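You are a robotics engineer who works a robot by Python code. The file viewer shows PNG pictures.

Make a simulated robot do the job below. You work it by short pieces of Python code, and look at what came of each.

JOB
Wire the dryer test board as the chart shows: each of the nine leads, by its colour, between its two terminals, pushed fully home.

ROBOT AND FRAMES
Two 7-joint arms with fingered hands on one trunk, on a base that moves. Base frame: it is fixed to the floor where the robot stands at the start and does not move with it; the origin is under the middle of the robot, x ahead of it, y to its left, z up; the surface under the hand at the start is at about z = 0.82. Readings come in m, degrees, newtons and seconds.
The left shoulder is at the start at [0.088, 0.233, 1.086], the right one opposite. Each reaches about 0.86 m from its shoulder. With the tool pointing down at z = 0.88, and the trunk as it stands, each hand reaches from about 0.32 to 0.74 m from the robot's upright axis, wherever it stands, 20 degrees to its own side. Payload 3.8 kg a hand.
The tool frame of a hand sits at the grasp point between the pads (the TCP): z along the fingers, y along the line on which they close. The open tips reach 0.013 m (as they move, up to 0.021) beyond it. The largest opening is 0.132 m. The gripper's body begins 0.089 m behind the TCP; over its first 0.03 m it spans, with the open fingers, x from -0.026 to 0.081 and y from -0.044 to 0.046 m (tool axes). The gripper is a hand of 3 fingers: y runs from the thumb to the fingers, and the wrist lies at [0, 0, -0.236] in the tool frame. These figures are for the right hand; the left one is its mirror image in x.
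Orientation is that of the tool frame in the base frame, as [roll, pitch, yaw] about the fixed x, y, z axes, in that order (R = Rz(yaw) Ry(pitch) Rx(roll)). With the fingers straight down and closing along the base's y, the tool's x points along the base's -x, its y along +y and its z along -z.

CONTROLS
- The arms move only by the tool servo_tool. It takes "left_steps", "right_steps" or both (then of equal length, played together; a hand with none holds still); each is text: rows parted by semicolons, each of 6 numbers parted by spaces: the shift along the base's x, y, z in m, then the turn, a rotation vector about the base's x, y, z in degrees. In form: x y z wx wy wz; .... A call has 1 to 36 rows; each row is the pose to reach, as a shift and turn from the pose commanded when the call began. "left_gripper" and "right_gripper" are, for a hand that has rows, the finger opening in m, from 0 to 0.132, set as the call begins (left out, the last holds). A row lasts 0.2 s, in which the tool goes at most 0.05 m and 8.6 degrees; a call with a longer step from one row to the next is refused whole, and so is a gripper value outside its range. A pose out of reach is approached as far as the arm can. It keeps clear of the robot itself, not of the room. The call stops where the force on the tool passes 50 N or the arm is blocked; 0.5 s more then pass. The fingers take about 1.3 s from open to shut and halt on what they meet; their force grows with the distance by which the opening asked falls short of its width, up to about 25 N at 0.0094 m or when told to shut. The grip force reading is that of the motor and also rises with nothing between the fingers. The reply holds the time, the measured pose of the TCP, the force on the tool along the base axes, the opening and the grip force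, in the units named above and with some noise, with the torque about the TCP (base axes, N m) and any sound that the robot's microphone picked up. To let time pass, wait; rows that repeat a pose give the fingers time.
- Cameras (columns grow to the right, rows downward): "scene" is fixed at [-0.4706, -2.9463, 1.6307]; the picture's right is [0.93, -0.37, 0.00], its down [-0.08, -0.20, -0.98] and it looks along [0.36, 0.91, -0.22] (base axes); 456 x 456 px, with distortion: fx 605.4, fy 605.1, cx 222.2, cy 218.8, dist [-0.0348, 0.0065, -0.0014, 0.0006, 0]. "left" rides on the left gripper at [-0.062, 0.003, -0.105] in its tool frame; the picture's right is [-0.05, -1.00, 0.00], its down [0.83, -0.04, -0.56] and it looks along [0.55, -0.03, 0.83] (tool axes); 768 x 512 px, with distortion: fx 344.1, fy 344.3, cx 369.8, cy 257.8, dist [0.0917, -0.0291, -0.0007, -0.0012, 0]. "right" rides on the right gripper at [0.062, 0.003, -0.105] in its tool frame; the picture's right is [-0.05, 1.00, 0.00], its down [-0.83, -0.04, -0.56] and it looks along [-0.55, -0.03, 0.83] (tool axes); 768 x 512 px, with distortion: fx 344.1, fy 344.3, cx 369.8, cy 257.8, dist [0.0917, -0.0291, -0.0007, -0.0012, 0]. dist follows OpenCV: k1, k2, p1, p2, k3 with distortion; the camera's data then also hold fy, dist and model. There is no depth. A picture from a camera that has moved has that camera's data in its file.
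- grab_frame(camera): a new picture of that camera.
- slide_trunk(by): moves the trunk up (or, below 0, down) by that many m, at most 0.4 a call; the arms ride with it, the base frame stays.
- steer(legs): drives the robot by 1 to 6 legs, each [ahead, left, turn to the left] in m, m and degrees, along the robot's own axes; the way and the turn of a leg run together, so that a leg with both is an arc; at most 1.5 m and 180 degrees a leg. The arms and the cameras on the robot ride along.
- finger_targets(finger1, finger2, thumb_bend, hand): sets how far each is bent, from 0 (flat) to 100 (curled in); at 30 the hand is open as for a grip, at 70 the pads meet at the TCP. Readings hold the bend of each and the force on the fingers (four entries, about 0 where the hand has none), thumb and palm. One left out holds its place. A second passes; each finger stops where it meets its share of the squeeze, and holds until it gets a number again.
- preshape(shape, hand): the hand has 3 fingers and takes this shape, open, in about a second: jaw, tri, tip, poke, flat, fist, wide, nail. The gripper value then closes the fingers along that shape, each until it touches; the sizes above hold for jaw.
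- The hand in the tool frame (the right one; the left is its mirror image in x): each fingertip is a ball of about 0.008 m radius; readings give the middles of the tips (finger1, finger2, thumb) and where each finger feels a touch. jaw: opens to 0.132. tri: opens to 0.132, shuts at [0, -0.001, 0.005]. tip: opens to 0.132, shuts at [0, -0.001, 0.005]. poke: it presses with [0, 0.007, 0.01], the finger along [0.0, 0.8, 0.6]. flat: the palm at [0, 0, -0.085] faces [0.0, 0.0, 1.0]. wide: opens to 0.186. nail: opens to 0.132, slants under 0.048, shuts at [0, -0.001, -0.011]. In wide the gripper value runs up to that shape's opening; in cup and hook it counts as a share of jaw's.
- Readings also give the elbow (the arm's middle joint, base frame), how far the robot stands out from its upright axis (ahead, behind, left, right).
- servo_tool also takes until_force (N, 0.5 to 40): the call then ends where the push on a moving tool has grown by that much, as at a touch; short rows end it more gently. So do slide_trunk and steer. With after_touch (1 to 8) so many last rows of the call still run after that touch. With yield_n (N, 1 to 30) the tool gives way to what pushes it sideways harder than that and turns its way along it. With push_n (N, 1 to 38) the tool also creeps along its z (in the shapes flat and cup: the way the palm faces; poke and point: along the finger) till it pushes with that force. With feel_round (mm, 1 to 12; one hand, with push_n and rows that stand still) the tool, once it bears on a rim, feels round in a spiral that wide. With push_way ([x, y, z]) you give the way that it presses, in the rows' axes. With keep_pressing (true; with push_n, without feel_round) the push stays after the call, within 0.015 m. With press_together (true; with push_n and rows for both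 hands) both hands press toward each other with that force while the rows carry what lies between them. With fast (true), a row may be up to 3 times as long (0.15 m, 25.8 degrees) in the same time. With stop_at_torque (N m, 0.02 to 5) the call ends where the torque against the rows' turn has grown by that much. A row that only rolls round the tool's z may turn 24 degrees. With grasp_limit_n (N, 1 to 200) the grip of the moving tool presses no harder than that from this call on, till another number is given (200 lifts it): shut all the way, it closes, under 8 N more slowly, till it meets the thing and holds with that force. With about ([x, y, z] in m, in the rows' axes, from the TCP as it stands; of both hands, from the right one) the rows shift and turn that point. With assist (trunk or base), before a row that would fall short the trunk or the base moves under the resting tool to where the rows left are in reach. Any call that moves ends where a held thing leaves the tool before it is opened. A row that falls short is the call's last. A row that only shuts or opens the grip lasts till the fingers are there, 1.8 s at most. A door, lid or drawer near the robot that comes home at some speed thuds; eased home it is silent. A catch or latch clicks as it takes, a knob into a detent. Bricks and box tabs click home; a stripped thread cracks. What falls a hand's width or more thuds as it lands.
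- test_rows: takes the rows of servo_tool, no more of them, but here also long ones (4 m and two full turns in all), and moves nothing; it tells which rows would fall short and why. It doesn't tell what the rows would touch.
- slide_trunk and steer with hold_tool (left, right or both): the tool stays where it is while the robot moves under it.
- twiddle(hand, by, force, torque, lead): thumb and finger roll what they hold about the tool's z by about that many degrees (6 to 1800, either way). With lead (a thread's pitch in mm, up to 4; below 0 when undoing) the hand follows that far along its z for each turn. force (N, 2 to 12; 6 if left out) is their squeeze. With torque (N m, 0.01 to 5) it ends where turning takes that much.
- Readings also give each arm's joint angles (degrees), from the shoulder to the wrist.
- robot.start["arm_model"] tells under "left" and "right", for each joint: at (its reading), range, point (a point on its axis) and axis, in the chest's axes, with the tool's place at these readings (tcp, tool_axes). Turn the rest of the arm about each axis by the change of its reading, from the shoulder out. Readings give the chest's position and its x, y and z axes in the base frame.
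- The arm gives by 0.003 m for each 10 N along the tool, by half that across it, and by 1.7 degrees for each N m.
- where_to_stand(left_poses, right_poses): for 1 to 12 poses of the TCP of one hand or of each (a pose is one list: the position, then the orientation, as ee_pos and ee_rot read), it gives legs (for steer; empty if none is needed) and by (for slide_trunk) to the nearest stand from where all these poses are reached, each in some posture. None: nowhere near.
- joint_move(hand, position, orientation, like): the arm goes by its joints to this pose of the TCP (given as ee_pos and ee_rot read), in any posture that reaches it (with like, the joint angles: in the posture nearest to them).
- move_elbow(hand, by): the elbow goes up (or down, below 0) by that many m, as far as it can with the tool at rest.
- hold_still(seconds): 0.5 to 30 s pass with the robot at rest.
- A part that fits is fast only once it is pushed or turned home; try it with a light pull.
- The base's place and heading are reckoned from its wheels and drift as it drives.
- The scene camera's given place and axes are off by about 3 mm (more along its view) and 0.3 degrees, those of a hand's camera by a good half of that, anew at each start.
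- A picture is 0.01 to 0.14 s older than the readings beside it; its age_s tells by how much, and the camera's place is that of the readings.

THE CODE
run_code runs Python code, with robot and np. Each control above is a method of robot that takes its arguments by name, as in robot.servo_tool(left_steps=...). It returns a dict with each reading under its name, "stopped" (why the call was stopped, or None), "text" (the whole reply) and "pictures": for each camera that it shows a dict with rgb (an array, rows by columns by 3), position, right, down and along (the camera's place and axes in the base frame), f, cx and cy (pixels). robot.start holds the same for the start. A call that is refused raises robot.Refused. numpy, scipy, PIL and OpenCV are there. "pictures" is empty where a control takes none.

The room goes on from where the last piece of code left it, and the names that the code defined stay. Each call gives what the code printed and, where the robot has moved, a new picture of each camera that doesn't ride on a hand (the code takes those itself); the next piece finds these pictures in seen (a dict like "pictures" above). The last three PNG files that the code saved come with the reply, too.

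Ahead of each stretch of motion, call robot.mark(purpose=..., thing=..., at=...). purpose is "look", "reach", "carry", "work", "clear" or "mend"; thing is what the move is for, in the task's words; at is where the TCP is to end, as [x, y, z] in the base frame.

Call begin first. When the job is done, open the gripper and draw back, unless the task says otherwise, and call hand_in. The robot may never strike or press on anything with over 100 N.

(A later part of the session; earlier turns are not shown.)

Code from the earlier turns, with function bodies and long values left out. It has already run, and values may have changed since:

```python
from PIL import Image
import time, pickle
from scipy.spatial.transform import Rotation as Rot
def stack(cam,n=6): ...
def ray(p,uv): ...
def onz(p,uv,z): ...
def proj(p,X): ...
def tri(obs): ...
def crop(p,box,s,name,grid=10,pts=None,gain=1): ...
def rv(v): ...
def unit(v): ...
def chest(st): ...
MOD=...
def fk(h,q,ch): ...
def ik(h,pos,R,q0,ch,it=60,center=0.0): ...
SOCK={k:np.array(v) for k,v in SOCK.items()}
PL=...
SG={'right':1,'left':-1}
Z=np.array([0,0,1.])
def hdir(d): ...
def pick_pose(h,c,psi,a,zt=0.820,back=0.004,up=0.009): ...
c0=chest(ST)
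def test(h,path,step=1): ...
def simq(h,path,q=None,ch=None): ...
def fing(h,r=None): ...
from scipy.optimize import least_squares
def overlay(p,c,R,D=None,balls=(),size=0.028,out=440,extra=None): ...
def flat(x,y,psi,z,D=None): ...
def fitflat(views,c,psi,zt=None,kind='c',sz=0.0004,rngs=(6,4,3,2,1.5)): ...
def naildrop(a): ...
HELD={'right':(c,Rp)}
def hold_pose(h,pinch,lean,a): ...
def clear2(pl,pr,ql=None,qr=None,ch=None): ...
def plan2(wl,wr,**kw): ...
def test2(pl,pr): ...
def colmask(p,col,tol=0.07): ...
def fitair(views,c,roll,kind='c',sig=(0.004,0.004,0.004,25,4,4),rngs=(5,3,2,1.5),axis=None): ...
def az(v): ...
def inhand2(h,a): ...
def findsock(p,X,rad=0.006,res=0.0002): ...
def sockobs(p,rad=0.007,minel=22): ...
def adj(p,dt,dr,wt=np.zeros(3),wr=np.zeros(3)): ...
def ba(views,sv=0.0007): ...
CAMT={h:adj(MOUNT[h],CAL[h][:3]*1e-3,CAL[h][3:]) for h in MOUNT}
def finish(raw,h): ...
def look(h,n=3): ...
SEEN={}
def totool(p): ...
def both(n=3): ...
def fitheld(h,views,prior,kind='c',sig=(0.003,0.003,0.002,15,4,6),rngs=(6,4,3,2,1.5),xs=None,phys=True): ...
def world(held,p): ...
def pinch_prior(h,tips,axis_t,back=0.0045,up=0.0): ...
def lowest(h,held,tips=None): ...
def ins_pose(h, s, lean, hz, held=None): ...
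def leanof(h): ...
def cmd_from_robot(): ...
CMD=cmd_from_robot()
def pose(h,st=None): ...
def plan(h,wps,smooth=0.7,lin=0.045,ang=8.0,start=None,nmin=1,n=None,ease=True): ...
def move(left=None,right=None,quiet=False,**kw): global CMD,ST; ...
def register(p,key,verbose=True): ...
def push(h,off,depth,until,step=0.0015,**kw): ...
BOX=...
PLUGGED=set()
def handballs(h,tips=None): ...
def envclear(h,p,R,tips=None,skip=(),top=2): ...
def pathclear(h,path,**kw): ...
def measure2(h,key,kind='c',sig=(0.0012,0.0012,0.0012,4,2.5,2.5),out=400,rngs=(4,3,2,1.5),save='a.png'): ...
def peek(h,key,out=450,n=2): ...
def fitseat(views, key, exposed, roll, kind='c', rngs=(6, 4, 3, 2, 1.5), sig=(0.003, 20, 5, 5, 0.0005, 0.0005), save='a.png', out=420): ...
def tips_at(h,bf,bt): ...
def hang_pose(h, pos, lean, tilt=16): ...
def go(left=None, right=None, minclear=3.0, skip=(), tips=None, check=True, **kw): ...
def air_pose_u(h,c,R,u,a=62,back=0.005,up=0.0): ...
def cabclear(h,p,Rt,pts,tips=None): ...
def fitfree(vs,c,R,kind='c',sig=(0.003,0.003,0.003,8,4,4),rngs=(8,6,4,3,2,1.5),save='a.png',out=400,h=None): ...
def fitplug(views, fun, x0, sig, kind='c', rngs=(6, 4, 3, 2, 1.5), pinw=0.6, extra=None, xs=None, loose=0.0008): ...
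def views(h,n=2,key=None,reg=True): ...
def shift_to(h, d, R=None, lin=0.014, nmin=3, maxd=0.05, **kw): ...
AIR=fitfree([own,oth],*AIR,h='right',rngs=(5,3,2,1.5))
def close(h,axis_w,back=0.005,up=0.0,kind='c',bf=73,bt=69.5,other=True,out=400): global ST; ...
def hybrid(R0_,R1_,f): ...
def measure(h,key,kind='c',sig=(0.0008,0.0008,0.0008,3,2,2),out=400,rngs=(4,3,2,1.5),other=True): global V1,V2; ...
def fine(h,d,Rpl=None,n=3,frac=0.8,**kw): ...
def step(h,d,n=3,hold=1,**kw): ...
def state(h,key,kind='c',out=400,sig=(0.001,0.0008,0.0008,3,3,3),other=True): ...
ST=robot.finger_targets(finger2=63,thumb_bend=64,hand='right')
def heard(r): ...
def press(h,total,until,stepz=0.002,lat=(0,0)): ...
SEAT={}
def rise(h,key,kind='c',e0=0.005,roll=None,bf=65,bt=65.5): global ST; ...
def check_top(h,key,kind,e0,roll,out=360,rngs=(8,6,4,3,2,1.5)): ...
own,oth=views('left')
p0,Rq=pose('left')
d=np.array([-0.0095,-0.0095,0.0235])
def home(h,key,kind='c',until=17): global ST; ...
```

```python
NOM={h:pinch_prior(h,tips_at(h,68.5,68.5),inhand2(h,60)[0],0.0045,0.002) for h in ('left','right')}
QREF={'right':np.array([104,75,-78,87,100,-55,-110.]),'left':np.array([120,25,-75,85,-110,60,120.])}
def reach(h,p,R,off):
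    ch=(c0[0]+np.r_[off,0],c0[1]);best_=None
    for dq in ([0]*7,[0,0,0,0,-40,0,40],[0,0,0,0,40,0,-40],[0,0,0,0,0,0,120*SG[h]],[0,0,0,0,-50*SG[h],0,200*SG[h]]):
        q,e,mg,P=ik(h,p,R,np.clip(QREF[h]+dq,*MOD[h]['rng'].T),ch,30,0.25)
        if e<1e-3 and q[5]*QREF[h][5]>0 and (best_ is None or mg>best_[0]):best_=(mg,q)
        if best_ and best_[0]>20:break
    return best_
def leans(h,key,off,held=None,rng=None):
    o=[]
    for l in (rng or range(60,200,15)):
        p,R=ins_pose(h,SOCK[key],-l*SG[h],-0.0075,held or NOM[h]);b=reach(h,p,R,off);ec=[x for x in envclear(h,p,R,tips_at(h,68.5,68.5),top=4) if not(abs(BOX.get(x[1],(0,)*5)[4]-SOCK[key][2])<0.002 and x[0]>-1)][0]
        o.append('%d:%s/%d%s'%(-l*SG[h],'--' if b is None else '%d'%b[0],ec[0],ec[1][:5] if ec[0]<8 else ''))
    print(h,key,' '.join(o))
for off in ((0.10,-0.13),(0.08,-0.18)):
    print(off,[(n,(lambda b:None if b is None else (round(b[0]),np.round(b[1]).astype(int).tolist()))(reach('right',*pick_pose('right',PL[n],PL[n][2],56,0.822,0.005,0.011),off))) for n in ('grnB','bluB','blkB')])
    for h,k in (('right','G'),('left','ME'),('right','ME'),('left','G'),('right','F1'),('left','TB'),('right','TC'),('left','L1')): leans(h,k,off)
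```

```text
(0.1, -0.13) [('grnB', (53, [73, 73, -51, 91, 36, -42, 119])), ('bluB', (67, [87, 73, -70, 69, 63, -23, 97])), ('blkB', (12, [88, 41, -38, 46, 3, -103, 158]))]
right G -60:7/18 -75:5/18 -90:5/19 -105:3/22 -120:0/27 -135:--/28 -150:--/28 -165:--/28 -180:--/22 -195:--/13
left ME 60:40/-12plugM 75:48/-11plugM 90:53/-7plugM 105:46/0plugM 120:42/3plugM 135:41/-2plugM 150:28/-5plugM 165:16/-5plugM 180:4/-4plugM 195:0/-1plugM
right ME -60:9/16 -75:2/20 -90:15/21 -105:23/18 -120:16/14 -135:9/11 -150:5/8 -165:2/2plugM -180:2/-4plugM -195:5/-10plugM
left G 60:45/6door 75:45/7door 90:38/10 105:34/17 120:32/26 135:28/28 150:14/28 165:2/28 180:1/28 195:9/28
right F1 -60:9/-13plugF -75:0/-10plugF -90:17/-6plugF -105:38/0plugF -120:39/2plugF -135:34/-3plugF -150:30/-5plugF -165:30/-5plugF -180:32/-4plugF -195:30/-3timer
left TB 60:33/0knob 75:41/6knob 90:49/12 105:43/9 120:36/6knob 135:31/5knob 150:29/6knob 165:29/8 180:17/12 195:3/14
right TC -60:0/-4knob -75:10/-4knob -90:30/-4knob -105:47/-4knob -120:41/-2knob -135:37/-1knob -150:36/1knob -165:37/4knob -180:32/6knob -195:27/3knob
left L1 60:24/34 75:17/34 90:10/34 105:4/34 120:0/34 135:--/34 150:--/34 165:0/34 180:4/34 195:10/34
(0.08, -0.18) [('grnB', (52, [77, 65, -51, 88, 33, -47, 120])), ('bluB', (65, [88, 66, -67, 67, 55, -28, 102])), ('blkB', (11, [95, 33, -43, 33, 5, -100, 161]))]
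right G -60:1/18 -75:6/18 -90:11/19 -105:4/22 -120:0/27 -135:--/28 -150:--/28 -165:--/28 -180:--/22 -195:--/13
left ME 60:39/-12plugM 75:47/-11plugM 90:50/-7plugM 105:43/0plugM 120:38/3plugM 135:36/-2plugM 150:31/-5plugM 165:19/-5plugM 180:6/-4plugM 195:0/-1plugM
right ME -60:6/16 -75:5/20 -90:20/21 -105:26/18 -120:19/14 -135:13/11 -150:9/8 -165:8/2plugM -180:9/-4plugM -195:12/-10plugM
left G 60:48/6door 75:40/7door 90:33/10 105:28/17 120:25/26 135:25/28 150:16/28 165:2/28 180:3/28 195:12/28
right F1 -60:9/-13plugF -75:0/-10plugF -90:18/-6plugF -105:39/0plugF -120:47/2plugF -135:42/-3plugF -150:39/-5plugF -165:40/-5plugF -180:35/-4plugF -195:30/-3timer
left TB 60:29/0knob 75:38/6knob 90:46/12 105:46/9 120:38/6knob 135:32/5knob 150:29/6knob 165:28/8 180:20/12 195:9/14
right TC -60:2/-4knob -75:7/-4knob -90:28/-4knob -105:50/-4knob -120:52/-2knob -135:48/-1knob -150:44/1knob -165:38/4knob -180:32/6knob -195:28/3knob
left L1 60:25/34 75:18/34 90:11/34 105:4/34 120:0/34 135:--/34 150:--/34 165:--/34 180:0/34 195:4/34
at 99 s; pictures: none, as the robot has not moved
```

```python
import itertools
LEADS={'green':('ME','G'),'blue':('TB','F1'),'black':('L1','TC'),'yellow':('M2','D2'),'orange':('S1','H1'),'brown':('H2','L2'),'white':('D1','N'),'red':('TA','S2')}
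LE=list(range(75,196,15));keys=[k for v in LEADS.values() for k in v]
NOMT={h:pinch_prior(h,tips_at(h,68.5,68.5),inhand2(h,55)[0],0.0045,0.004) for h in SG};NOMA={h:pinch_prior(h,tips_at(h,68.5,68.5),inhand2(h,63)[0],0.0045,0.0) for h in SG}
def clear_tab(h,key,l,held):
    p,R=ins_pose(h,SOCK[key],-l*SG[h],-0.0075,held);C,r_,nm=handballs(h,tips_at(h,68.5,68.5));W=p+C@R.T;o={}
    def dist(b):
        x0,x1,y0,y1,z1=b;q=np.c_[np.maximum(x0-W[:,0],W[:,0]-x1),np.maximum(y0-W[:,1],W[:,1]-y1),W[:,2]-z1]
        return float((np.linalg.norm(np.maximum(q,0),axis=1)+np.minimum(q.max(1),0)-r_).min()*1e3)
    o['env']=min(dist(b) for k,b in BOX.items() if not(b[0]<SOCK[key][0]<b[1] and b[2]<SOCK[key][1]<b[3]))
    for k,s in SOCK.items():
        if k!=key:o[k]=min(dist((s[0]-.007,s[0]+.007,s[1]-.007,s[1]+.007,s[2]+0.026)),dist((s[0]-.002,s[0]+.002,s[1]-.002,s[1]+.002,s[2]+0.045))+6)
    return o
CT_={(h,k,l,t):clear_tab(h,k,l,(NOMT if t else NOMA)[h]) for h in SG for k in keys for l in LE for t in (0,1)}
STANDS={'R':[(0.07,-0.14),(0.10,-0.10)],'L':[(0.03,0.03),(0.07,0.08)]}
t0=time.time();RM={}
for side,ls in (('R',['green','blue','black']),('L',['yellow','orange','brown','white','red'])):
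    for off in STANDS[side]:
        for ld in ls:
            for k in LEADS[ld]:
                for h in SG:
                    for l in LE:
                        b=reach(h,*ins_pose(h,SOCK[k],-l*SG[h],-0.0075,NOM[h]),off);RM[(off,h,k,l)]=-1 if b is None else b[0]
print(time.time()-t0)
def bestins(off,h,k,filled,table):
    o=[]
    for l in LE:
        c=CT_[(h,k,l,table)];cl=min([c['env']]+[c[f] for f in filled]);m=RM[(off,h,k,l)]
        o.append((min(min(cl,14),(m-6)*0.8),l,round(cl),round(m)))
    return max(o)
def bestlead(off,ld,filled,picker):
    o=[]
    for a,b in (LEADS[ld],LEADS[ld][::-1]):
        for h1,h2 in (('left','right'),('right','left')):
            x=bestins(off,h1,a,filled,int(h1==picker));y=bestins(off,h2,b,filled|{a},int(h2==picker));o.append((min(x[0],y[0])+0.05*(x[0]+y[0]),(h1,a)+x[1:],(h2,b)+y[1:]))
    return max(o)
res=[]
for oR in STANDS['R']:
  for oL in STANDS['L']:
    for pR in (('green','blue','black'),('blue','green','black')):
        for pL in itertools.permutations(['yellow','orange','brown','white','red']):
            if pL.index('orange')>pL.index('brown'):continue
            for first in 'RL':
                seq=[(oR,l,'right') for l in pR];s2=[(oL,l,'left') for l in pL];seq=seq+s2 if first=='R' else s2+seq
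                filled={'F2','M1'};sc=[];pl_=[]
                for off,ld,pk in seq:
                    b=bestlead(off,ld,filled,pk);sc.append(b[0]);pl_.append((ld,)+b[1:]);filled|=set(LEADS[ld])
                res.append((min(sc)+0.1*np.mean(sc),oR,oL,first,pl_))
res.sort(key=lambda t:-t[0])
for f in 'RL':
    x=[t for t in res if t[3]==f][0];print(round(x[0],1),x[1:4]);[print('  ',p) for p in x[4]]
```

```text
36.975873947143555
2.0 ((0.07, -0.14), (0.03, 0.03), 'R')
   ('green', ('right', 'ME', 105, 20, 30), ('left', 'G', 135, 31, 32))
   ('blue', ('right', 'TB', 165, 15, 40), ('left', 'F1', 120, 12, 54))
   ('black', ('right', 'TC', 195, 5, 29), ('left', 'L1', 75, 66, 23))
   ('yellow', ('right', 'M2', 75, 19, 23), ('left', 'D2', 135, 40, 29))
   ('orange', ('right', 'H1', 180, 2, 22), ('left', 'S1', 165, 25, 30))
   ('brown', ('right', 'L2', 105, 2, 14), ('left', 'H2', 195, 1, 10))
   ('white', ('right', 'N', 105, 17, 17), ('left', 'D1', 135, 14, 35))
   ('red', ('right', 'S2', 105, 17, 45), ('left', 'TA', 135, 14, 54))
1.0 ((0.07, -0.14), (0.03, 0.03), 'L')
   ('yellow', ('right', 'M2', 165, 30, 27), ('left', 'D2', 135, 40, 29))
   ('orange', ('right', 'H1', 180, 2, 22), ('left', 'S1', 165, 25, 30))
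   ('brown', ('right', 'L2', 90, 66, 21), ('left', 'H2', 195, 1, 10))
   ('white', ('right', 'N', 105, 21, 17), ('left', 'D1', 135, 14, 35))
   ('red', ('right', 'S2', 105, 17, 45), ('left', 'TA', 165, 15, 37))
   ('green', ('right', 'ME', 120, 3, 23), ('left', 'G', 135, 31, 32))
   ('blue', ('right', 'TB', 165, 15, 40), ('left', 'F1', 120, 12, 54))
   ('black', ('right', 'L1', 105, 1, 11), ('left', 'TC', 150, 0, 32))
at 99 s; pictures: none, as the robot has not moved
```

```python
for off in ((0.07,-0.14),(0.09,-0.14)):
    print(off,[(n,(lambda b:None if b is None else (round(b[0]),np.round(b[1]).astype(int).tolist()))(reach('right',*pick_pose('right',PL[n],PL[n][2],56,0.822,0.005,0.011),off))) for n in ('grnB','bluB','blkB')])
for n in ('grnB','bluB','blkB'):print(n,envclear('right',*pick_pose('right',PL[n],PL[n][2],56,0.822,0.005,0.011),tips_at('right',64.5,67),top=3))
own,oth=views('left');Image.fromarray(np.hstack([crop(p,(0,0,768,512),0.9,None,grid=100) for p in (own,oth)])).save('a.png')
S1=stack('scene',6);crop(S1,(180,200,250,265),9,'b.png',grid=10)
```

```text
(0.07, -0.14) [('grnB', (56, [78, 68, -54, 83, 38, -40, 116])), ('bluB', (57, [91, 67, -74, 59, 72, -22, 88])), ('blkB', (13, [101, 31, -52, 16, 13, -88, 159]))]
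(0.09, -0.14) [('grnB', (53, [75, 70, -52, 89, 36, -42, 119])), ('bluB', (64, [88, 70, -70, 66, 63, -23, 96])), ('blkB', (13, [91, 38, -40, 40, 5, -101, 159]))]
grnB [(1.1, 'table', 'thnail'), (11.5, 'chart', 'th'), (67.4, 'board', 'palm')]
bluB [(1.1, 'table', 'thnail'), (68.0, 'chart', 'th'), (138.2, 'board', 'palm')]
blkB [(1.1, 'table', 'thnail'), (27.7, 'chart', 'wrist'), (105.3, 'board', 'wrist')]
at 99 s; pictures: a.png, b.png
```

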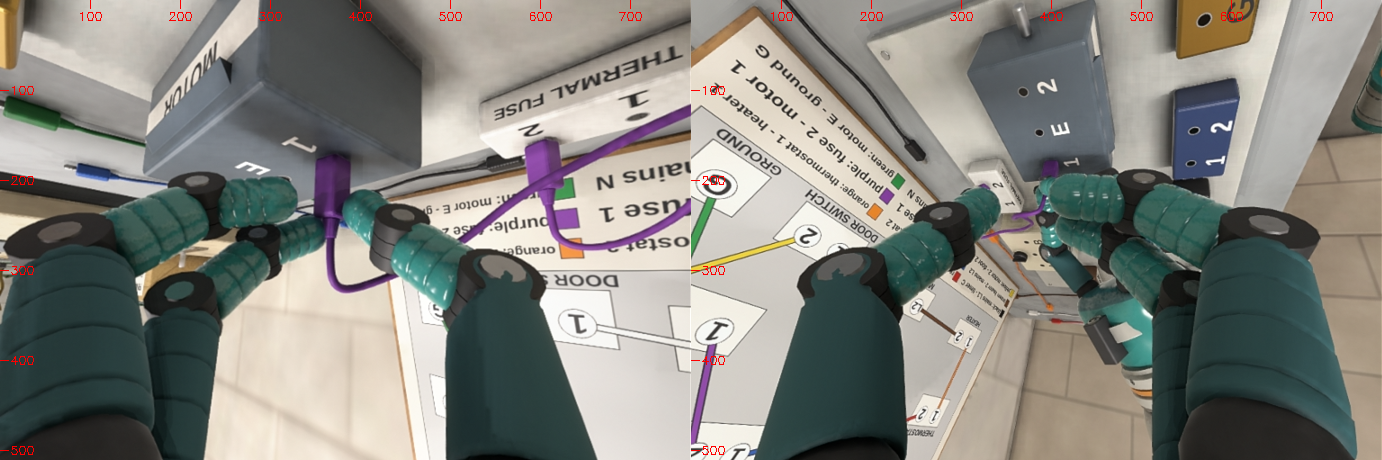

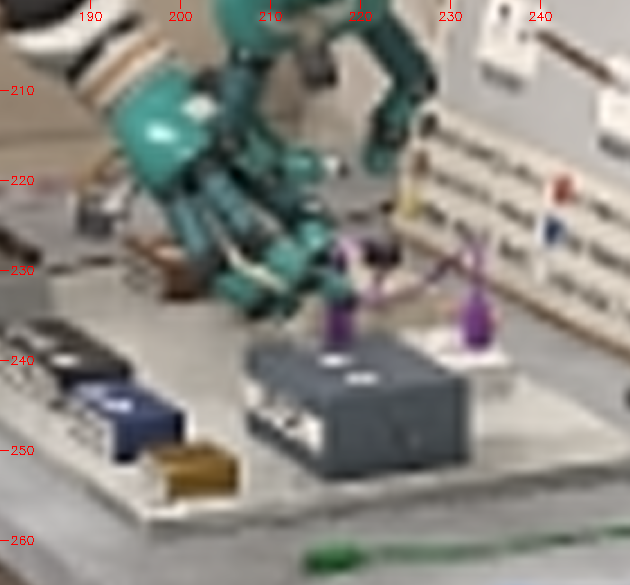

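```python
robot.mark(purpose='clear',thing='purple lead, motor 1',at=[0.50,-0.22,1.02])
ST=robot.finger_targets(finger2=61,thumb_bend=61,hand='left')
p0,Rq=pose('left')
pl=plan('left',[(p0+0.03*hdir(155)+0.02*Z,Rq),([0.47,-0.235,1.01],Rq)],smooth=0.4)
r=go(left=pl,minclear=0)
Lo,Ro=views('left');print('base',r['robot x, y, heading'],r['stands out'])
Image.fromarray(np.hstack([crop(p,(0,0,768,512),0.9,None,grid=100) for p in (Lo,Ro)])).save('a.png')
```

```text
t 101.5 left [ 0.4702 -0.2387  1.0098] err [ 0.2 -3.7 -0.2] 1.3 deg F [-1.1, -0.2, 0.3] ff 0.0 0.0 q [ 126   23  -70  100 -121   71  155]
['stops so far: 1, the hardest at 52 N']
base [-0.0017, 0.0018, 0.0] [0.581, 0.28, 0.303, 0.605]
at 102 s; pictures: scene, a.png
```

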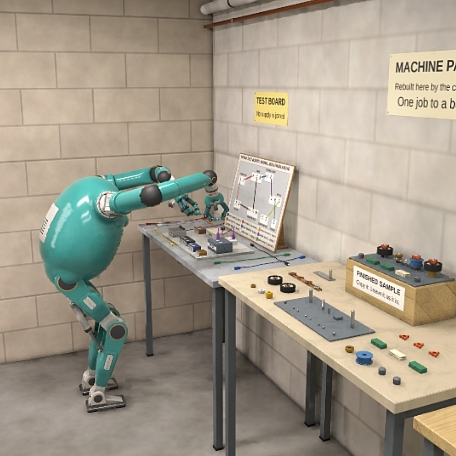

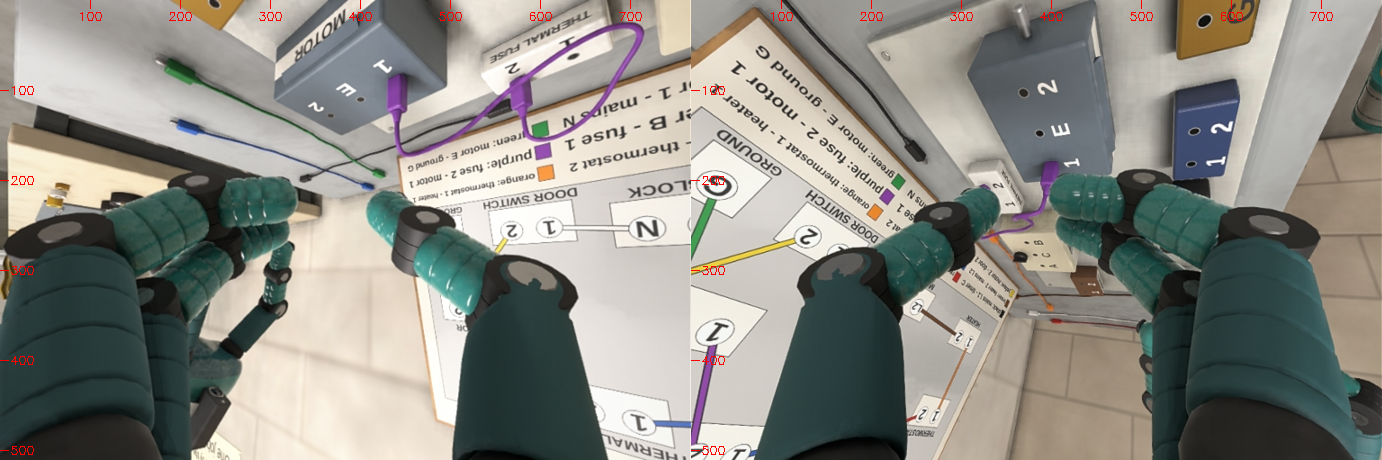

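```python
def remap(vs):
    # rigid planar correction of the map after the base has moved
    obs=[]
    for p in vs:
        o={k:v for k,v in sockobs(p,rad=0.012).items() if v[1]>0.05};obs+=[(k,v[3]) for k,v in o.items()]
    A=np.array([SOCK[k][:2] for k,_ in obs]);B=np.array([Y[:2] for _,Y in obs]);m=np.array([0.56,-0.13])
    f=lambda x:np.r_[((A-m)@rv([0,0,x[2]])[:2,:2].T+m+x[:2]*1e-3-B).ravel()*1e3,x[2]/0.5]
    so=least_squares(f,np.zeros(3),loss='soft_l1');print([k for k,_ in obs],'shift',so.x.round(2),'res',np.abs(so.fun).max().round(1))
    return so.x,m
def applymap(x,m):
    T=lambda p:rv([0,0,x[2]])[:2,:2]@(np.array(p[:2])-m)+m+x[:2]*1e-3
    for k in SOCK:SOCK[k]=np.r_[T(SOCK[k]),SOCK[k][2]]
    for k in PL:PL[k]=tuple(T(PL[k]))+(PL[k][2]+x[2],)
    for k,b in BOX.items():
        c=np.array([(b[0]+b[1])/2,(b[2]+b[3])/2]);d=T(c)-c;BOX[k]=(b[0]+d[0],b[1]+d[0],b[2]+d[1],b[3]+d[1],b[4])
def stepbase(dx,dy):
    global ST,CMD
    b0=np.array(ST['robot x, y, heading']);ST=robot.steer(legs=[[dx,dy,0]]);print(ST['stopped'],b0,ST['robot x, y, heading'],ST['t'])
    for h in SG:SEEN[h]=pose(h,ST)
    CMD=cmd_from_robot()
robot.mark(purpose='reach',thing='green lead, far plug',at=[0.835,-0.483,0.835])
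stepbase(0.09,-0.14)
Lo,Ro=both(3);x,m=remap([Lo,Ro]);print({h:CMD[h][0] for h in SG})
Image.fromarray(np.hstack([crop(p,(0,0,768,512),0.9,None,grid=100,pts=proj(p,np.array(list(SOCK.values())))) for p in (Lo,Ro)])).save('a.png')
```

```text
None [-0.0017  0.0018  0.    ] [0.0883, -0.1368, 0.0] 103.7
['G'] shift [ 1.65 -0.92  0.  ] res 0.0
{'right': array([ 0.6216, -0.5072,  1.0068]), 'left': array([ 0.5573, -0.3731,  1.0097])}
at 104 s; pictures: scene, a.png
```

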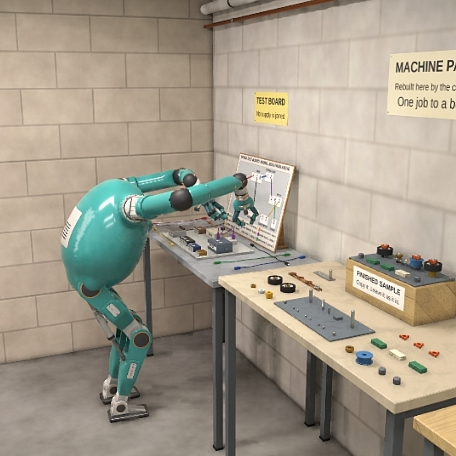

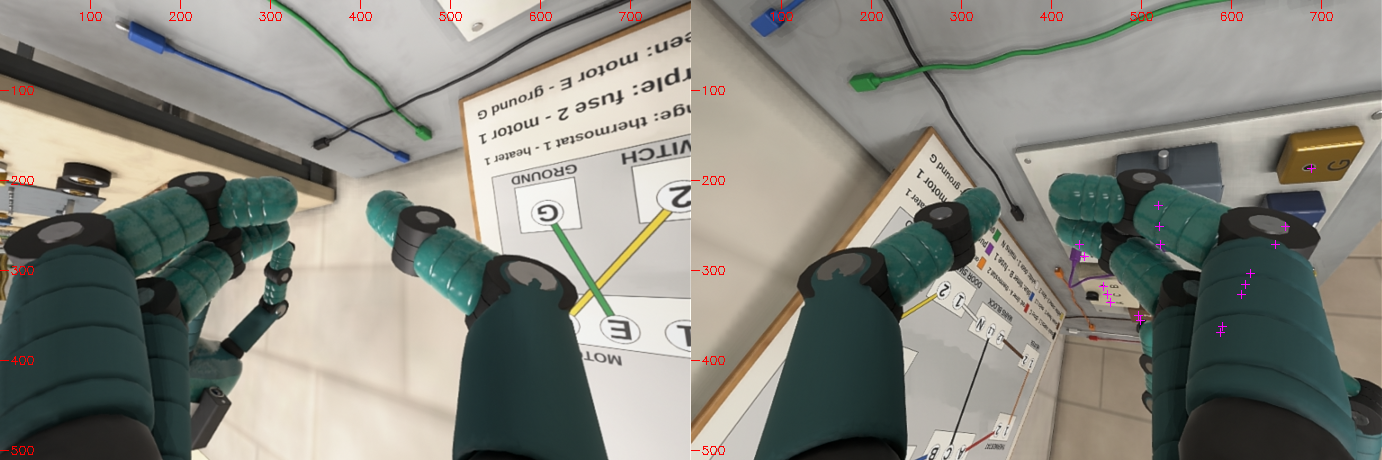

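```python
ZT=0.822
def goalq(h,p,R,hint=None):
    ch=chest(ST);qc=np.array(ST[h+'_joint angles']);out=[]
    seeds=[qc,QREF[h]]+[np.clip(QREF[h]+d,*MOD[h]['rng'].T) for d in ([0,0,0,0,-40,0,40],[0,0,0,0,40,0,-40],[0,0,0,0,0,0,120*SG[h]],[0,0,0,0,-50*SG[h],0,200*SG[h]])]
    for s in seeds:
        q,e,mg,P=ik(h,p,R,s,ch,30,0.25)
        if e<1e-3 and q[5]*qc[5]>0:out.append((mg,tuple(q)))
    return np.array(max(out)[1])
def turnway(h,pts,Rg,fr,qs=None,start=None):
    # waypoints at pts; orientations along the joint-space way to the last pose, at fractions fr
    qs=np.array(ST[h+'_joint angles']) if qs is None else qs;qg=goalq(h,np.array(pts[-1]),Rg);ch=chest(ST);R0_=(start or pose(h))[1]
    E0=R0_@fk(h,qs,ch)[1].T;W=[]
    for p,f in zip(pts,fr):
        R=Rg if f>=1 else R0_ if f<=0 else fk(h,qs+(qg-qs)*f,ch)[1];W.append((np.array(p,float),R))
    return W
c_=onz(Ro,(865/0.9-768,82/0.9),0.828);print(c_,onz(Lo,(424/0.9,132/0.9),0.828))
x=fitflat([(Ro,Ro['balls']),(Lo,Lo['balls'])],c_,0,ZT);PL['grnB']=tuple(x[:3])
Image.fromarray(np.hstack([overlay(p,*flat(*x),p['balls'],out=300) for p in (Ro,Lo)])).save('a.png')
A1=56
def pick_goal(h,x,a=None,extra=0.0):
    a=a or A1;return pick_pose(h,x,x[2],a,ZT,0.005,naildrop(a)+0.0003+extra)
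pg,Rg=pick_goal('right',x);ph=pg+0.016*Z
W=turnway('right',[[0.66,-0.52,1.0],[0.71,-0.52,0.985],[0.76,-0.51,0.95],ph+[-0.015,-0.005,0.03],ph],Rg,[0.25,0.5,0.75,1,1])
pr=plan('right',W,smooth=0.8);tq=tips_at('right',64,67)
pl=[pose('left')]*len(pr)
print(len(pr),simq('right',pr),pathclear('right',pr,tips=tq),clear2(pl,pr).min(),test('right',pr)[:150])
```

```text
[ 0.841  -0.4815  0.828 ] [ 0.837  -0.4745  0.828 ]
plug [ 0.844  -0.4804 -1.6845  0.8258] rms 0.51
31 {'q': array([ 73.,  68., -46.,  87.,  36., -46., 115.]), 'err': np.float64(0.0), 'margin': 31, 'endm': 57, 'dq': 10, 'elbow': array([ 0.38, -0.61,  1.  ])} (7.7, 'chart', 'th', 30) 0.059 right hand would fall short: row 24, 25, 26, 27, 28, 29, 30, 31 (row 24: joint 7 at its end (1 is at the shoulder); short by 0.006 m and 156.0 degrees
at 104 s; pictures: scene, a.png
```

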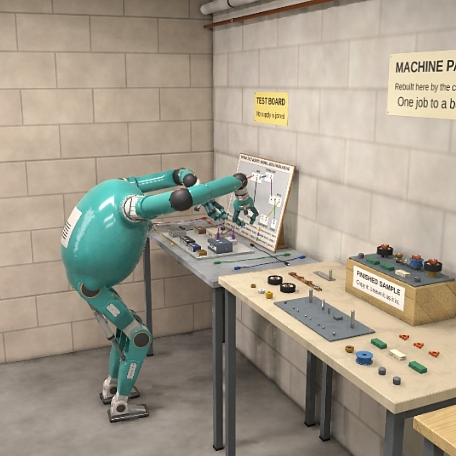

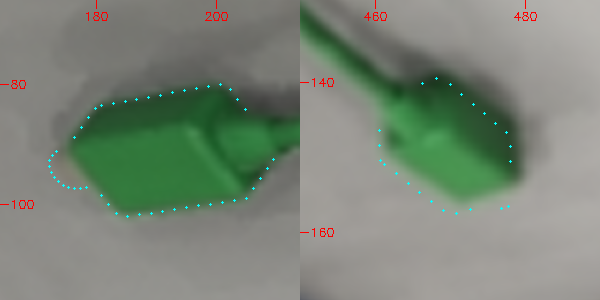

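```python
def rowvals(path,start):
    p0,R0_=start;out=[];prev=np.zeros(3)
    for p,R in path:
        w=np.degrees(Rot.from_matrix(R@R0_.T).as_rotvec());a=np.linalg.norm(w)
        if a>90:
            w2=w*(a-360)/a
            if np.linalg.norm(w2-prev)<np.linalg.norm(w-prev):w=w2
        out.append(np.r_[p-p0,w]);prev=w
    return np.array(out)
def rows(path,start): return '; '.join(' '.join('%.5f'%v for v in r_[:3])+' '+' '.join('%.3f'%v for v in r_[3:]) for r_ in rowvals(path,start))
def maxstep(path,start):
    V=np.r_[np.zeros((1,6)),rowvals(path,start)];D=np.diff(V,axis=0);return np.linalg.norm(D[:,:3],axis=1).max().round(4),np.linalg.norm(D[:,3:],axis=1).max().round(2)
print(maxstep(pr,pose('right')),test('right',pr)[:200])
for l in (-20,0,20): print(l,envclear('right',*pick_goal('right',[x[0],x[1],x[2]+l*0.3]),tips=tq))
W2=turnway('right',[[0.72,-0.52,0.975],ph+[-0.015,-0.005,0.03],ph],Rg,[0.5,1,1]);p2=plan('right',W2,smooth=0.8,ang=8.3);print(len(p2),maxstep(p2,pose('right')),simq('right',p2),pathclear('right',p2,tips=tq),test('right',p2)[:100])
```

```text
(np.float64(0.023), np.float64(9.84)) every row is in reach
right fingertips at the last pose, as now bent (base frame): [[0.84, -0.487, 0.876], [0.841, -0.501, 0.852], [0.837, -0.461, 0.846]]
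-20 [(-0.6, 'chart', 'th'), (0.6, 'table', 'thnail')]
0 [(0.6, 'table', 'thnail'), (5.3, 'chart', 'th')]
20 [(0.6, 'table', 'thnail'), (11.5, 'chart', 'th')]
30 (np.float64(0.0207), np.float64(9.5)) {'q': array([ 73.,  67., -46.,  87.,  36., -46., 115.]), 'err': np.float64(0.0), 'margin': 30, 'endm': 57, 'dq': 11, 'elbow': array([ 0.38, -0.61,  1.  ])} (7.7, 'chart', 'th', 29) every row is in reach
right fingertips at the last pose, as now bent (base frame): [[0.84, -0.487, 0
at 104 s; pictures: scene
```

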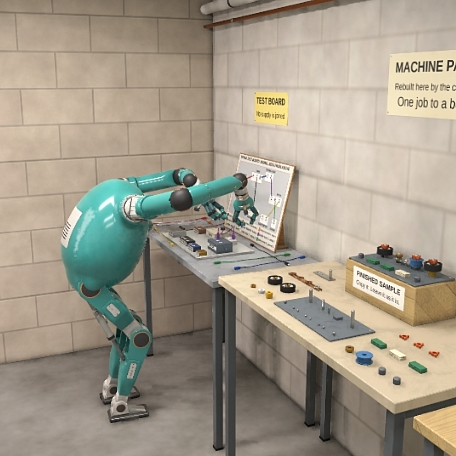

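```python
print('chart corner',tri([(Lo,(461/0.9,99/0.9)),(Ro,(932/0.9-768,127/0.9))]))
robot.mark(purpose='reach',thing='green lead, far plug',at=[float(v) for v in pg])
ST=robot.finger_targets(finger2=64,thumb_bend=67,hand='right');fing('right')
pg,Rg=pick_goal('right',[x[0],x[1],x[2]+5]);ph=pg+0.016*Z
W2=turnway('right',[[0.72,-0.525,0.975],ph+[-0.02,-0.012,0.035],ph],Rg,[0.5,1,1]);p2=plan('right',W2,smooth=0.8,ang=8.3)
try: r=go(right=p2)
except robot.Refused as ex:
    print(ex);p2=plan('right',W2,smooth=0.8,ang=7.2);print(maxstep(p2,pose('right')));r=go(right=p2)
def see_flat(h,x,kind='c',out=420,rngs=(10,8,6,4,3,2,1.5)):
    own=look(h,3);x=fitflat([(own,own['balls'])],x,x[2],ZT+0.0003,kind,sz=0.0015,rngs=rngs)
    c,R,_=flat(*x);tp,TR=own['tool'];print('balls in plug frame',[(R.T@(tp+TR@t-c)*1e3).round(1) for t in own['tips'][1:]])
    Image.fromarray(overlay(own,c,R,None,own['balls'],size=0.04,out=out)).save('a.png');return x,own
x,own=see_flat('right',x)
```

```text
chart corner (array([ 0.8108, -0.416 ,  0.819 ]), [array([-0.0441, -0.0693]), array([-0.0478,  0.0667])])
right tips mm [[11.6, 16.0, -10.0], [-12.6, 18.1, 5.1], [0.0, -13.9, 4.3]] bend [70.0, 64.0, 67.0] ff [0.0, 0.0, 0.0, 0.1, 0.0, 0.0] gap 0.0205 F [0.5, -0.8, -0.4]
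t 110.9 right [ 0.8374 -0.4811  0.856 ] err [-0.6 -2.6  0.3] 0.2 deg F [0.2, -0.2, 0.1] ff 0.0 0.0 q [ 82  74 -61  86  43 -35 116]
['stops so far: 1, the hardest at 52 N']
plug [ 0.843  -0.4813  0.1388  0.827 ] rms 0.49
balls in plug frame [array([  0.3, -21.9,  24.7]), array([-4.3, 12.1, 22.4])]
at 111 s; pictures: scene, a.png
```

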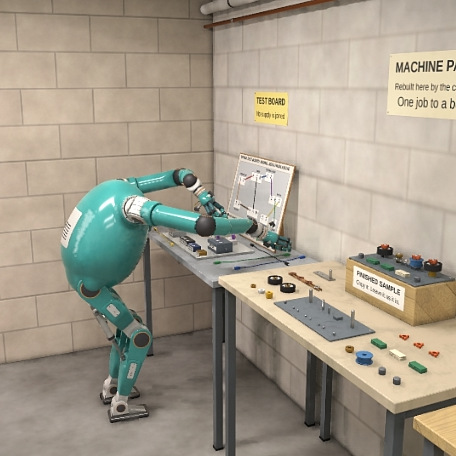

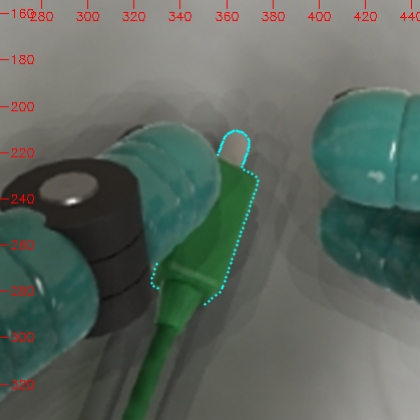

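```python
def descend(h,x,own,thumb=(-0.0072,0.0155),until=2.5):
    global ST
    c,R,_=flat(*x);tp,TR=own['tool'];t=R.T@(tp+TR@np.array([0,-0.014,0.0042])-c)
    d=R@np.array([thumb[0]-t[0],np.sign(t[1])*thumb[1]-t[1],0]);gap=t[2]+0.00575-naildrop(A1);print('lateral',(d*1e3).round(1),'to go %.1f'%(gap*1e3))
    assert np.linalg.norm(d)<0.012 and 0.006<gap<0.03
    p0,Rq=pose(h);zs=[0.003]
    while zs[-1]<gap+0.006: zs.append(zs[-1]+(0.0045 if zs[-1]<gap-0.0075 else 0.0016))
    r=move(**{h:[(p0+d*(0.7 if i==0 else 1)-Z*z,Rq) for i,z in enumerate(zs)]},until_force=until,quiet=True)
    if r['stopped']:CMD[h]=(np.r_[(p0+d)[:2],CMD[h][0][2]],Rq)
    print('down %.1f'%((p0[2]-CMD[h][0][2])*1e3),'F',r[h+'_force'],'ff',r[h+'_finger forces'],'touch',r.get(h+'_touch'));return r
r=descend('right',x,own)
x,own=see_flat('right',x,rngs=(5,3,2,1.5))
```

```text
lateral [-2.8  3.3  0. ] to go 18.0
STOPPED stopped in row 10 (right hand): the force on the tool changed by as much as was asked; the commanded pose now lies on the row's line, as far along as the tool got
down 17.8 F [-0.1, -0.3, 2.4] ff [0.0, 0.0, 0.1, 0.0, 1.4, 0.0] touch [None, None, [-0.0049, -0.0159, 0.0152]]
plug [ 0.8422 -0.4816 -0.6473  0.8285] rms 0.44
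balls in plug frame [array([ -0.8, -16.2,   5.8]), array([-5.9, 17.7,  3.4])]
at 113 s; pictures: scene, a.png
```

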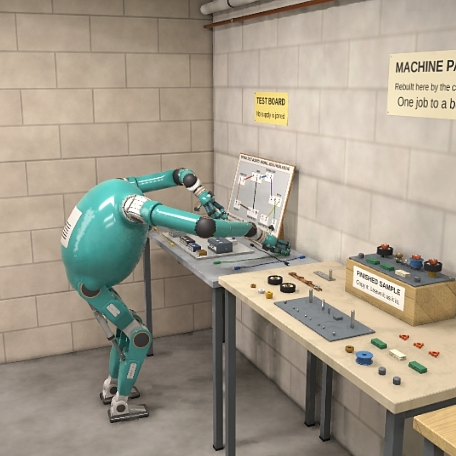

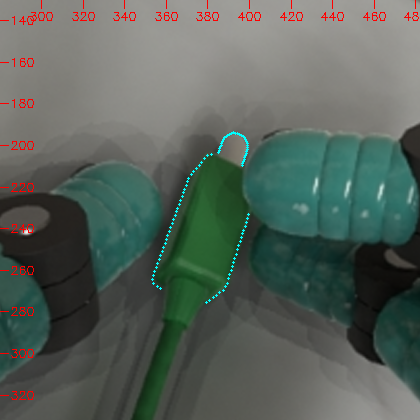

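```python
close('right',hdir(x[2]),back=0.005,up=0.004,other=False)
def hang_R(h,lean,tilt): return hang_pose(h,np.zeros(3),lean,tilt)[1]
RH=hang_R('right',-105,12);p0,Rq=pose('right')
W=turnway('right',[p0+[-0.002,-0.001,0.02],[0.80,-0.51,0.94],[0.72,-0.53,1.07],[0.60,-0.535,1.185]],RH,[0,0.2,0.6,1])
pL,RL=hold_pose('left',np.array([0.585,-0.475,0.915])+0.075*hdir(130)+0.025*Z,130,62)
pl,pr=plan2([(pL,RL)],W,smooth=0.6)
print(len(pr),simq('right',pr),simq('left',pl),clear2(pl,pr).min(),pathclear('right',pr[1:]),pathclear('left',pl),test2(pl,pr),[round(np.linalg.norm(p-[0.497,-0.475,0.828]),2) for p,_ in pr[::2]])
```

```text
right tips mm [[11.6, 16.0, -10.0], [-11.4, 9.0, 4.6], [-0.7, -11.4, 3.3]] bend [70.0, 70.0, 67.0] ff [0.0, 9.3, 0.0, 0.0, 9.3, 0.1] gap 0.0176 F [-0.1, -0.8, -0.6]
no sockets
no sockets
right held: d [-0.7  0.1 -0.6] [-0.3 -1.4 -2.1] rms 0.41 balls [[-3.8, -11.8, 4.6], [-4.6, 11.3, 4.7]] axis [0.997 0.067 0.027]
finger clearance ([3.5, 8.1, 8.9], 71)
Traceback (most recent call last):
  File "code94", line 5, in <module>
    W=turnway('right',[p0+[-0.002,-0.001,0.02],[0.80,-0.51,0.94],[0.72,-0.53,1.07],[0.60,-0.535,1.185]],RH,[0,0.2,0.6,1])
  File "code90", line 12, in turnway
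    qs=np.array(ST[h+'_joint angles']) if qs is None else qs;qg=goalq(h,np.array(pts[-1]),Rg);ch=chest(ST);R0_=(start or pose(h))[1]
                                                                ~~~~~^^^^^^^^^^^^^^^^^^^^^^^^
  File "code90", line 9, in goalq
    return np.array(max(out)[1])
                    ~~~^^^^^
ValueError: max() iterable argument is empty
at 115 s; pictures: scene, a.png
```

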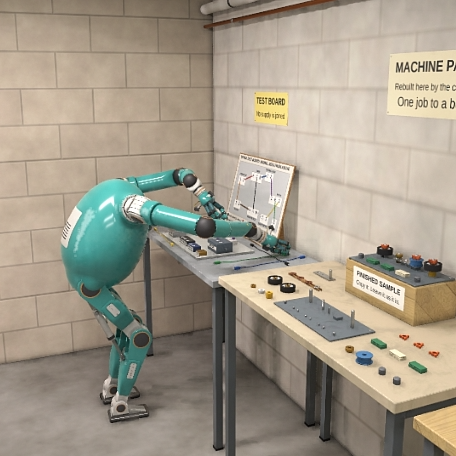

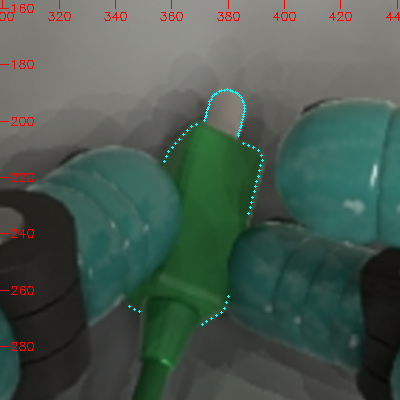

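```python
def hangq(h,pos,lean,tilt):
    try: q=goalq(h,np.array(pos),hang_R(h,lean,tilt))
    except ValueError: return None
    lo,hi=MOD[h]['rng'].T;return round(np.minimum(q-lo,hi-q).min()),np.round(q[3:]).astype(int).tolist()
for pos in ([0.52,-0.51,1.175],[0.56,-0.50,1.175],[0.50,-0.48,1.16]):
    for lean in (-105,-125,-145): print(pos,lean,[(t,hangq('right',pos,lean,t)) for t in (12,18)])
```

```text
[0.52, -0.51, 1.175] -105 [(12, (0, [86, 123, -115, -160])), (18, (0, [86, 124, -115, -159]))]
[0.52, -0.51, 1.175] -125 [(12, (0, [90, 119, -115, -138])), (18, (3, [91, 121, -112, -138]))]
[0.52, -0.51, 1.175] -145 [(12, (0, [94, 116, -115, -116])), (18, (5, [97, 117, -110, -116]))]
[0.56, -0.5, 1.175] -105 [(12, (0, [79, 120, -115, -162])), (18, (0, [78, 120, -115, -161]))]
[0.56, -0.5, 1.175] -125 [(12, (0, [83, 116, -115, -139])), (18, (4, [85, 118, -111, -140]))]
[0.56, -0.5, 1.175] -145 [(12, (2, [87, 113, -113, -118])), (18, (6, [90, 114, -109, -118]))]
[0.5, -0.48, 1.16] -105 [(12, (0, [96, 124, -115, -150])), (18, (3, [96, 127, -112, -151]))]
[0.5, -0.48, 1.16] -125 [(12, (2, [99, 122, -113, -129])), (18, (7, [101, 124, -108, -131]))]
[0.5, -0.48, 1.16] -145 [(12, (2, [102, 119, -113, -108])), (18, (8, [105, 120, -107, -110]))]
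at 115 s; pictures: none, as the robot has not moved
```

```python
def shoulder(h): return fk(h,ST[h+'_joint angles'],chest(ST))[2][1]
def hang_goal(h,hangpt,lean,tilt,beta):
    R=hang_R(h,lean,tilt);d=np.array(hangpt)-shoulder(h);d[2]=0;d=unit(d);R=rv(np.cross(d,Z)*beta)@R
    rear=-R@HELD[h][1][:,0];hz=np.array([rear[0],rear[1],0]);s=np.linalg.norm(hz)
    off=unit(hz)*(0.052+0.02*s)-Z*(0.255+0.075*(1-rear[2])+0.045*s)
    return np.array(hangpt)-off,R
HP=np.array([0.55,-0.465,0.905])
for lean in (-90,-110):
    for tilt,beta in ((10,20),(10,30),(16,20)):
        p,R=hang_goal('right',HP,lean,tilt,beta)
        try:q=goalq('right',p,R)
        except ValueError:q=None
        print(lean,tilt,beta,p.round(3),None if q is None else np.round(q),proj(CAMT['right'],R.T@(HP-p)).round())
```

```text
-90 10 20 [ 0.582 -0.52   1.2  ] None [463. 175.]
-90 10 30 [ 0.591 -0.516  1.211] None [504. 209.]
-90 16 20 [ 0.588 -0.514  1.193] None [484. 151.]
-110 10 20 [ 0.569 -0.524  1.193] [ 132.   98.  -59.   92.  106. -108. -157.] [491. 147.]
-110 10 30 [ 0.582 -0.52   1.201] [ 128.  101.  -55.   99.  101. -100. -157.] [552. 169.]
-110 16 20 [ 0.578 -0.519  1.187] [ 126.  100.  -55.   92.  109. -102. -159.] [519. 121.]
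at 115 s; pictures: none, as the robot has not moved
```

```python
HP=np.array([0.56,-0.475,0.903])
for lean,tilt,beta in ((-160,18,0),(-160,14,8),(-140,14,10),(180,19,0)):
    p,R=hang_goal('right',HP,lean,tilt,beta);q=goalq('right',p,R);print(lean,tilt,beta,p.round(3),np.round(q),proj(CAMT['right'],R.T@(HP-p)).round())
pH,RH=hang_goal('right',HP,-145,14,10);p0,Rq=pose('right')
W=turnway('right',[p0+[-0.002,-0.001,0.02],[0.79,-0.52,0.95],[0.69,-0.53,1.09],pH],RH,[0,0.15,0.55,1])
pL,RL=hold_pose('left',HP+0.075*hdir(130)+0.035*Z,130,62)
pl,pr=plan2([(pL,RL)],W,smooth=0.6,ang=8.3)
print(len(pr),simq('right',pr),simq('left',pl),clear2(pl,pr).min(),pathclear('right',pr[1:]),pathclear('left',pl),test2(pl,pr),[round(float(np.linalg.norm(p-[0.497,-0.475,0.828])),2) for p,_ in pr[::2]],proj(CAMT['left'],RL.T@(HP-pL)))
```

```text
-160 18 0 [ 0.506 -0.495  1.175] [ 132.  103.  -57.  104.  116. -111.  -96.] [383.  64.]
-160 14 8 [ 0.514 -0.509  1.173] [ 130.  104.  -55.  106.  111. -109.  -99.] [426.  68.]
-140 14 10 [ 0.537 -0.528  1.175] [ 128.  104.  -57.   98.  111. -107. -126.] [450.  83.]
180 19 0 [ 0.502 -0.475  1.174] [ 136.  100.  -60.  109.  112. -112.  -70.] [385.  59.]
29 {'q': array([ 121.,  104.,  -48.,  100.,  110., -108., -119.]), 'err': np.float64(0.0), 'margin': 7, 'endm': 7, 'dq': 11, 'elbow': array([ 0.25, -0.67,  1.2 ])} {'q': array([ 130.,   10.,  -75.,   84., -102.,   72.,  118.]), 'err': np.float64(0.0), 'margin': 19, 'endm': 33, 'dq': 2, 'elbow': array([ 0.47, -0.03,  1.15])} 0.071 (46.0, 'chart', 'th', 0) (63.7, 'motor', 'th', 28) every row is in reach [0.33, 0.32, 0.32, 0.31, 0.31, 0.32, 0.32, 0.33, 0.33, 0.33, 0.33, 0.33, 0.34, 0.35, 0.35] [399.0953 250.3969]
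at 115 s; pictures: scene
```

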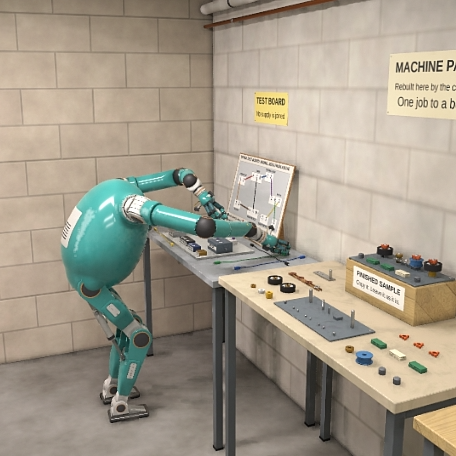

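```python
pL,RL=hold_pose('left',HP+0.065*hdir(130)+0.075*Z,130,62)
pl,pr=plan2([(pL,RL)],W,smooth=0.6,ang=8.3);print(proj(CAMT['left'],RL.T@(HP-pL)))
robot.mark(purpose='carry',thing='green lead, lift until its second plug hangs',at=[float(v) for v in pH])
r=go(pl,pr,skip=('table',))
COL={}
def overview(h,name='a.png',s=0.9,pts=None):
    own,oth=views(h,2);Image.fromarray(np.hstack([crop(p,(0,0,768,512),s,None,grid=100,pts=None if pts is None else proj(p,pts)) for p in (own,oth)])).save(name);return own,oth
time.sleep(1.5)
own,oth=overview('left',pts=HP)
```

```text
[379.5638 190.8774]
t 120.9 left [ 0.5155 -0.4197  0.9792] err [ 0.  -1.1 -0.6] 0.4 deg F [0.2, 0.4, 1.1] ff 0.1 0.1 q [ 132    9  -71   79 -100   75  114]
t 120.9 right [ 0.531  -0.5241  1.1728] err [-1.   1.4 -1.2] 0.2 deg F [0.1, -0.2, 0.2] ff 9.6 9.5 q [ 126  105  -54  100  111 -107 -119]
['stops so far: 1, the hardest at 52 N']
no sockets
no sockets
at 124 s; pictures: scene, a.png
```

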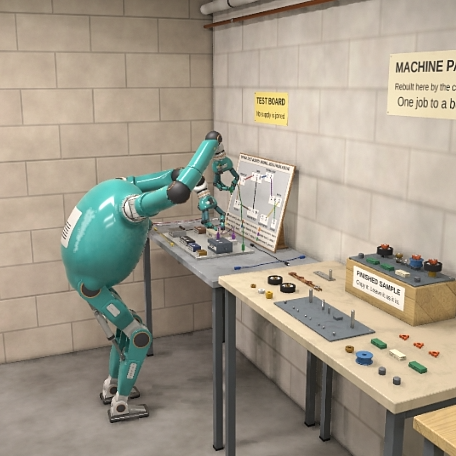

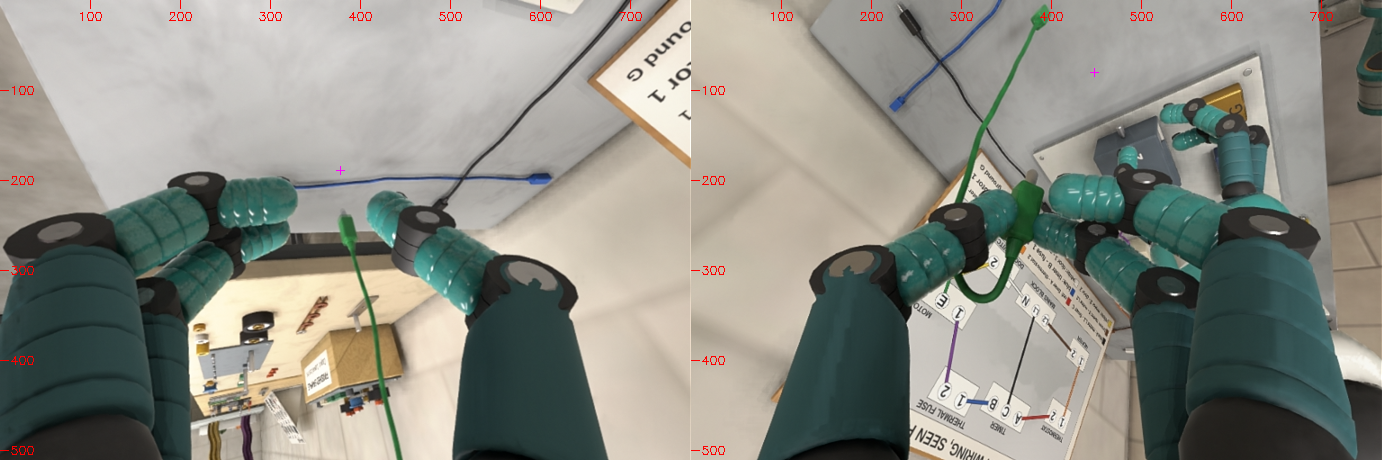

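```python
def locate(vs,uvs,kind='c',axis=None,h=None,out=330):
    global AIR
    X,e=tri(list(zip(vs,uvs)));print('tri',X,np.round(e,1).ravel());res=[]
    # let the second camera sit where its ray meets the first
    d=ray(vs[0],uvs[0]);X=vs[0]['position']+d*((X-vs[0]['position'])@d)
    d2=ray(vs[1],uvs[1]);m=X-(vs[1]['position']+d2*((X-vs[1]['position'])@d2));vs=[vs[0],adj(vs[1],np.zeros(3),np.zeros(3),m*0.7)]
    for roll in (0,30,60):
        c,R,rms,sd=fitair(vs,X,roll,kind,sig=(0.003,0.003,0.003,25,6,6),rngs=(4,3,2,1.5),axis=axis);res.append((rms,c,R))
    res.sort(key=lambda t:t[0]);rms,c,R=res[0];print('plug',c,'axis',R[:,0].round(3),'faces',[(round(az(t[2][:,2])%90),round(t[0],2)) for t in res])
    Image.fromarray(np.hstack([overlay(p,c,R,None,p['balls'],out=out) for p in vs])).save('a.png');AIR=(c,R);return c,R
own,oth=views('left',3)
c,R=locate([own,oth],[(386.5,257),(386,19)])
```

```text
no sockets
no sockets
tri [ 0.5888 -0.5447  0.9099] [-2.3 -0.4 -1.6  2.1]
plug [ 0.588  -0.5428  0.9061] axis [ 0.012  0.017 -1.   ] faces [(6, 0.42), (22, 0.93), (42, 1.0)]
at 124 s; pictures: a.png
```

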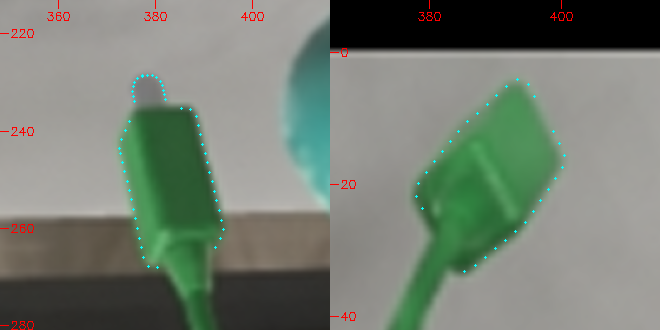

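```python
def air_goal(h,c,R,lean,a=63,back=0.006,maxmis=15):
    # pinch direction: the plug's face nearest to the wanted side, turned up to maxmis toward it
    u=max([R[:,1],-R[:,1],R[:,2],-R[:,2]],key=lambda v:v@hdir(lean));mis=(lean-az(u)+180)%360-180
    u=rv(-R[:,0]*np.clip(mis,-maxmis,maxmis))@u;p,Rt=air_pose_u(h,c,R,u,a,back);return p,Rt,u
def bring(holder,c,R,d,yaw):
    p0,Rq=pose(holder);Y=rv([0,0,yaw]);return (c+d+Y@(p0-c),Y@Rq),c+d,Y@R
gR,c2,R2_=bring('right',c,R,np.array([-0.035,0.055,0]),15)
pg,Rg,u=air_goal('left',c2,R2_,122)
pl,pr=plan2([(pg+0.032*u+0.012*Z,Rg)],[gR],lin=0.02,ang=5)
print(len(pl),az(u),simq('left',pl+[(pg,Rg)]),simq('right',pr),clear2(pl,pr).min(),pathclear('left',pl+[(pg,Rg)]),test2(pl,pr))
robot.mark(purpose='reach',thing='green lead, hanging plug',at=[float(v) for v in pg])
r=go(pl,pr);time.sleep(1.5)
own,oth=views('left',2);AIR=fitfree([own,oth],c2,R2_,h='left',sig=(0.005,0.005,0.004,10,4,4),rngs=(14,10,8,6,4,3,2,1.5),out=360)
```

```text
6 121.99984847136628 {'q': array([128.,  -4., -74.,  49., -91.,  65.,  81.]), 'err': np.float64(0.0), 'margin': 19, 'endm': 19, 'dq': 15, 'elbow': array([ 0.43, -0.09,  1.12])} {'q': array([ 123.,  107.,  -48.,  106.,  120., -106., -126.]), 'err': np.float64(0.0), 'margin': 8, 'endm': 9, 'dq': 2, 'elbow': array([ 0.24, -0.67,  1.2 ])} 0.067 (74.3, 'table', 'f2nail', 6) every row is in reach
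t 125.4 left [ 0.5342 -0.4553  0.9227] err [-0.7 -0.8 -1.4] 0.3 deg F [-0.6, 0.3, 0.3] ff 0.0 0.0 q [126   3 -71  64 -96  68  89]
t 125.4 right [ 0.496  -0.4846  1.1724] err [ 1.6  1.  -1.6] 0.2 deg F [0.3, 0.6, -0.8] ff 9.6 9.6 q [ 126  107  -51  106  120 -106 -126]
['stops so far: 1, the hardest at 52 N']
no sockets
free plug [ 0.5518 -0.4892  0.9082] moved [-1.2 -1.4  2.1] [-3.8  0.2  4.1] rms 0.59
pinch - plug centre (along, n, u) mm [-12.7   1.6  33.4]
at 129 s; pictures: scene, a.png
```

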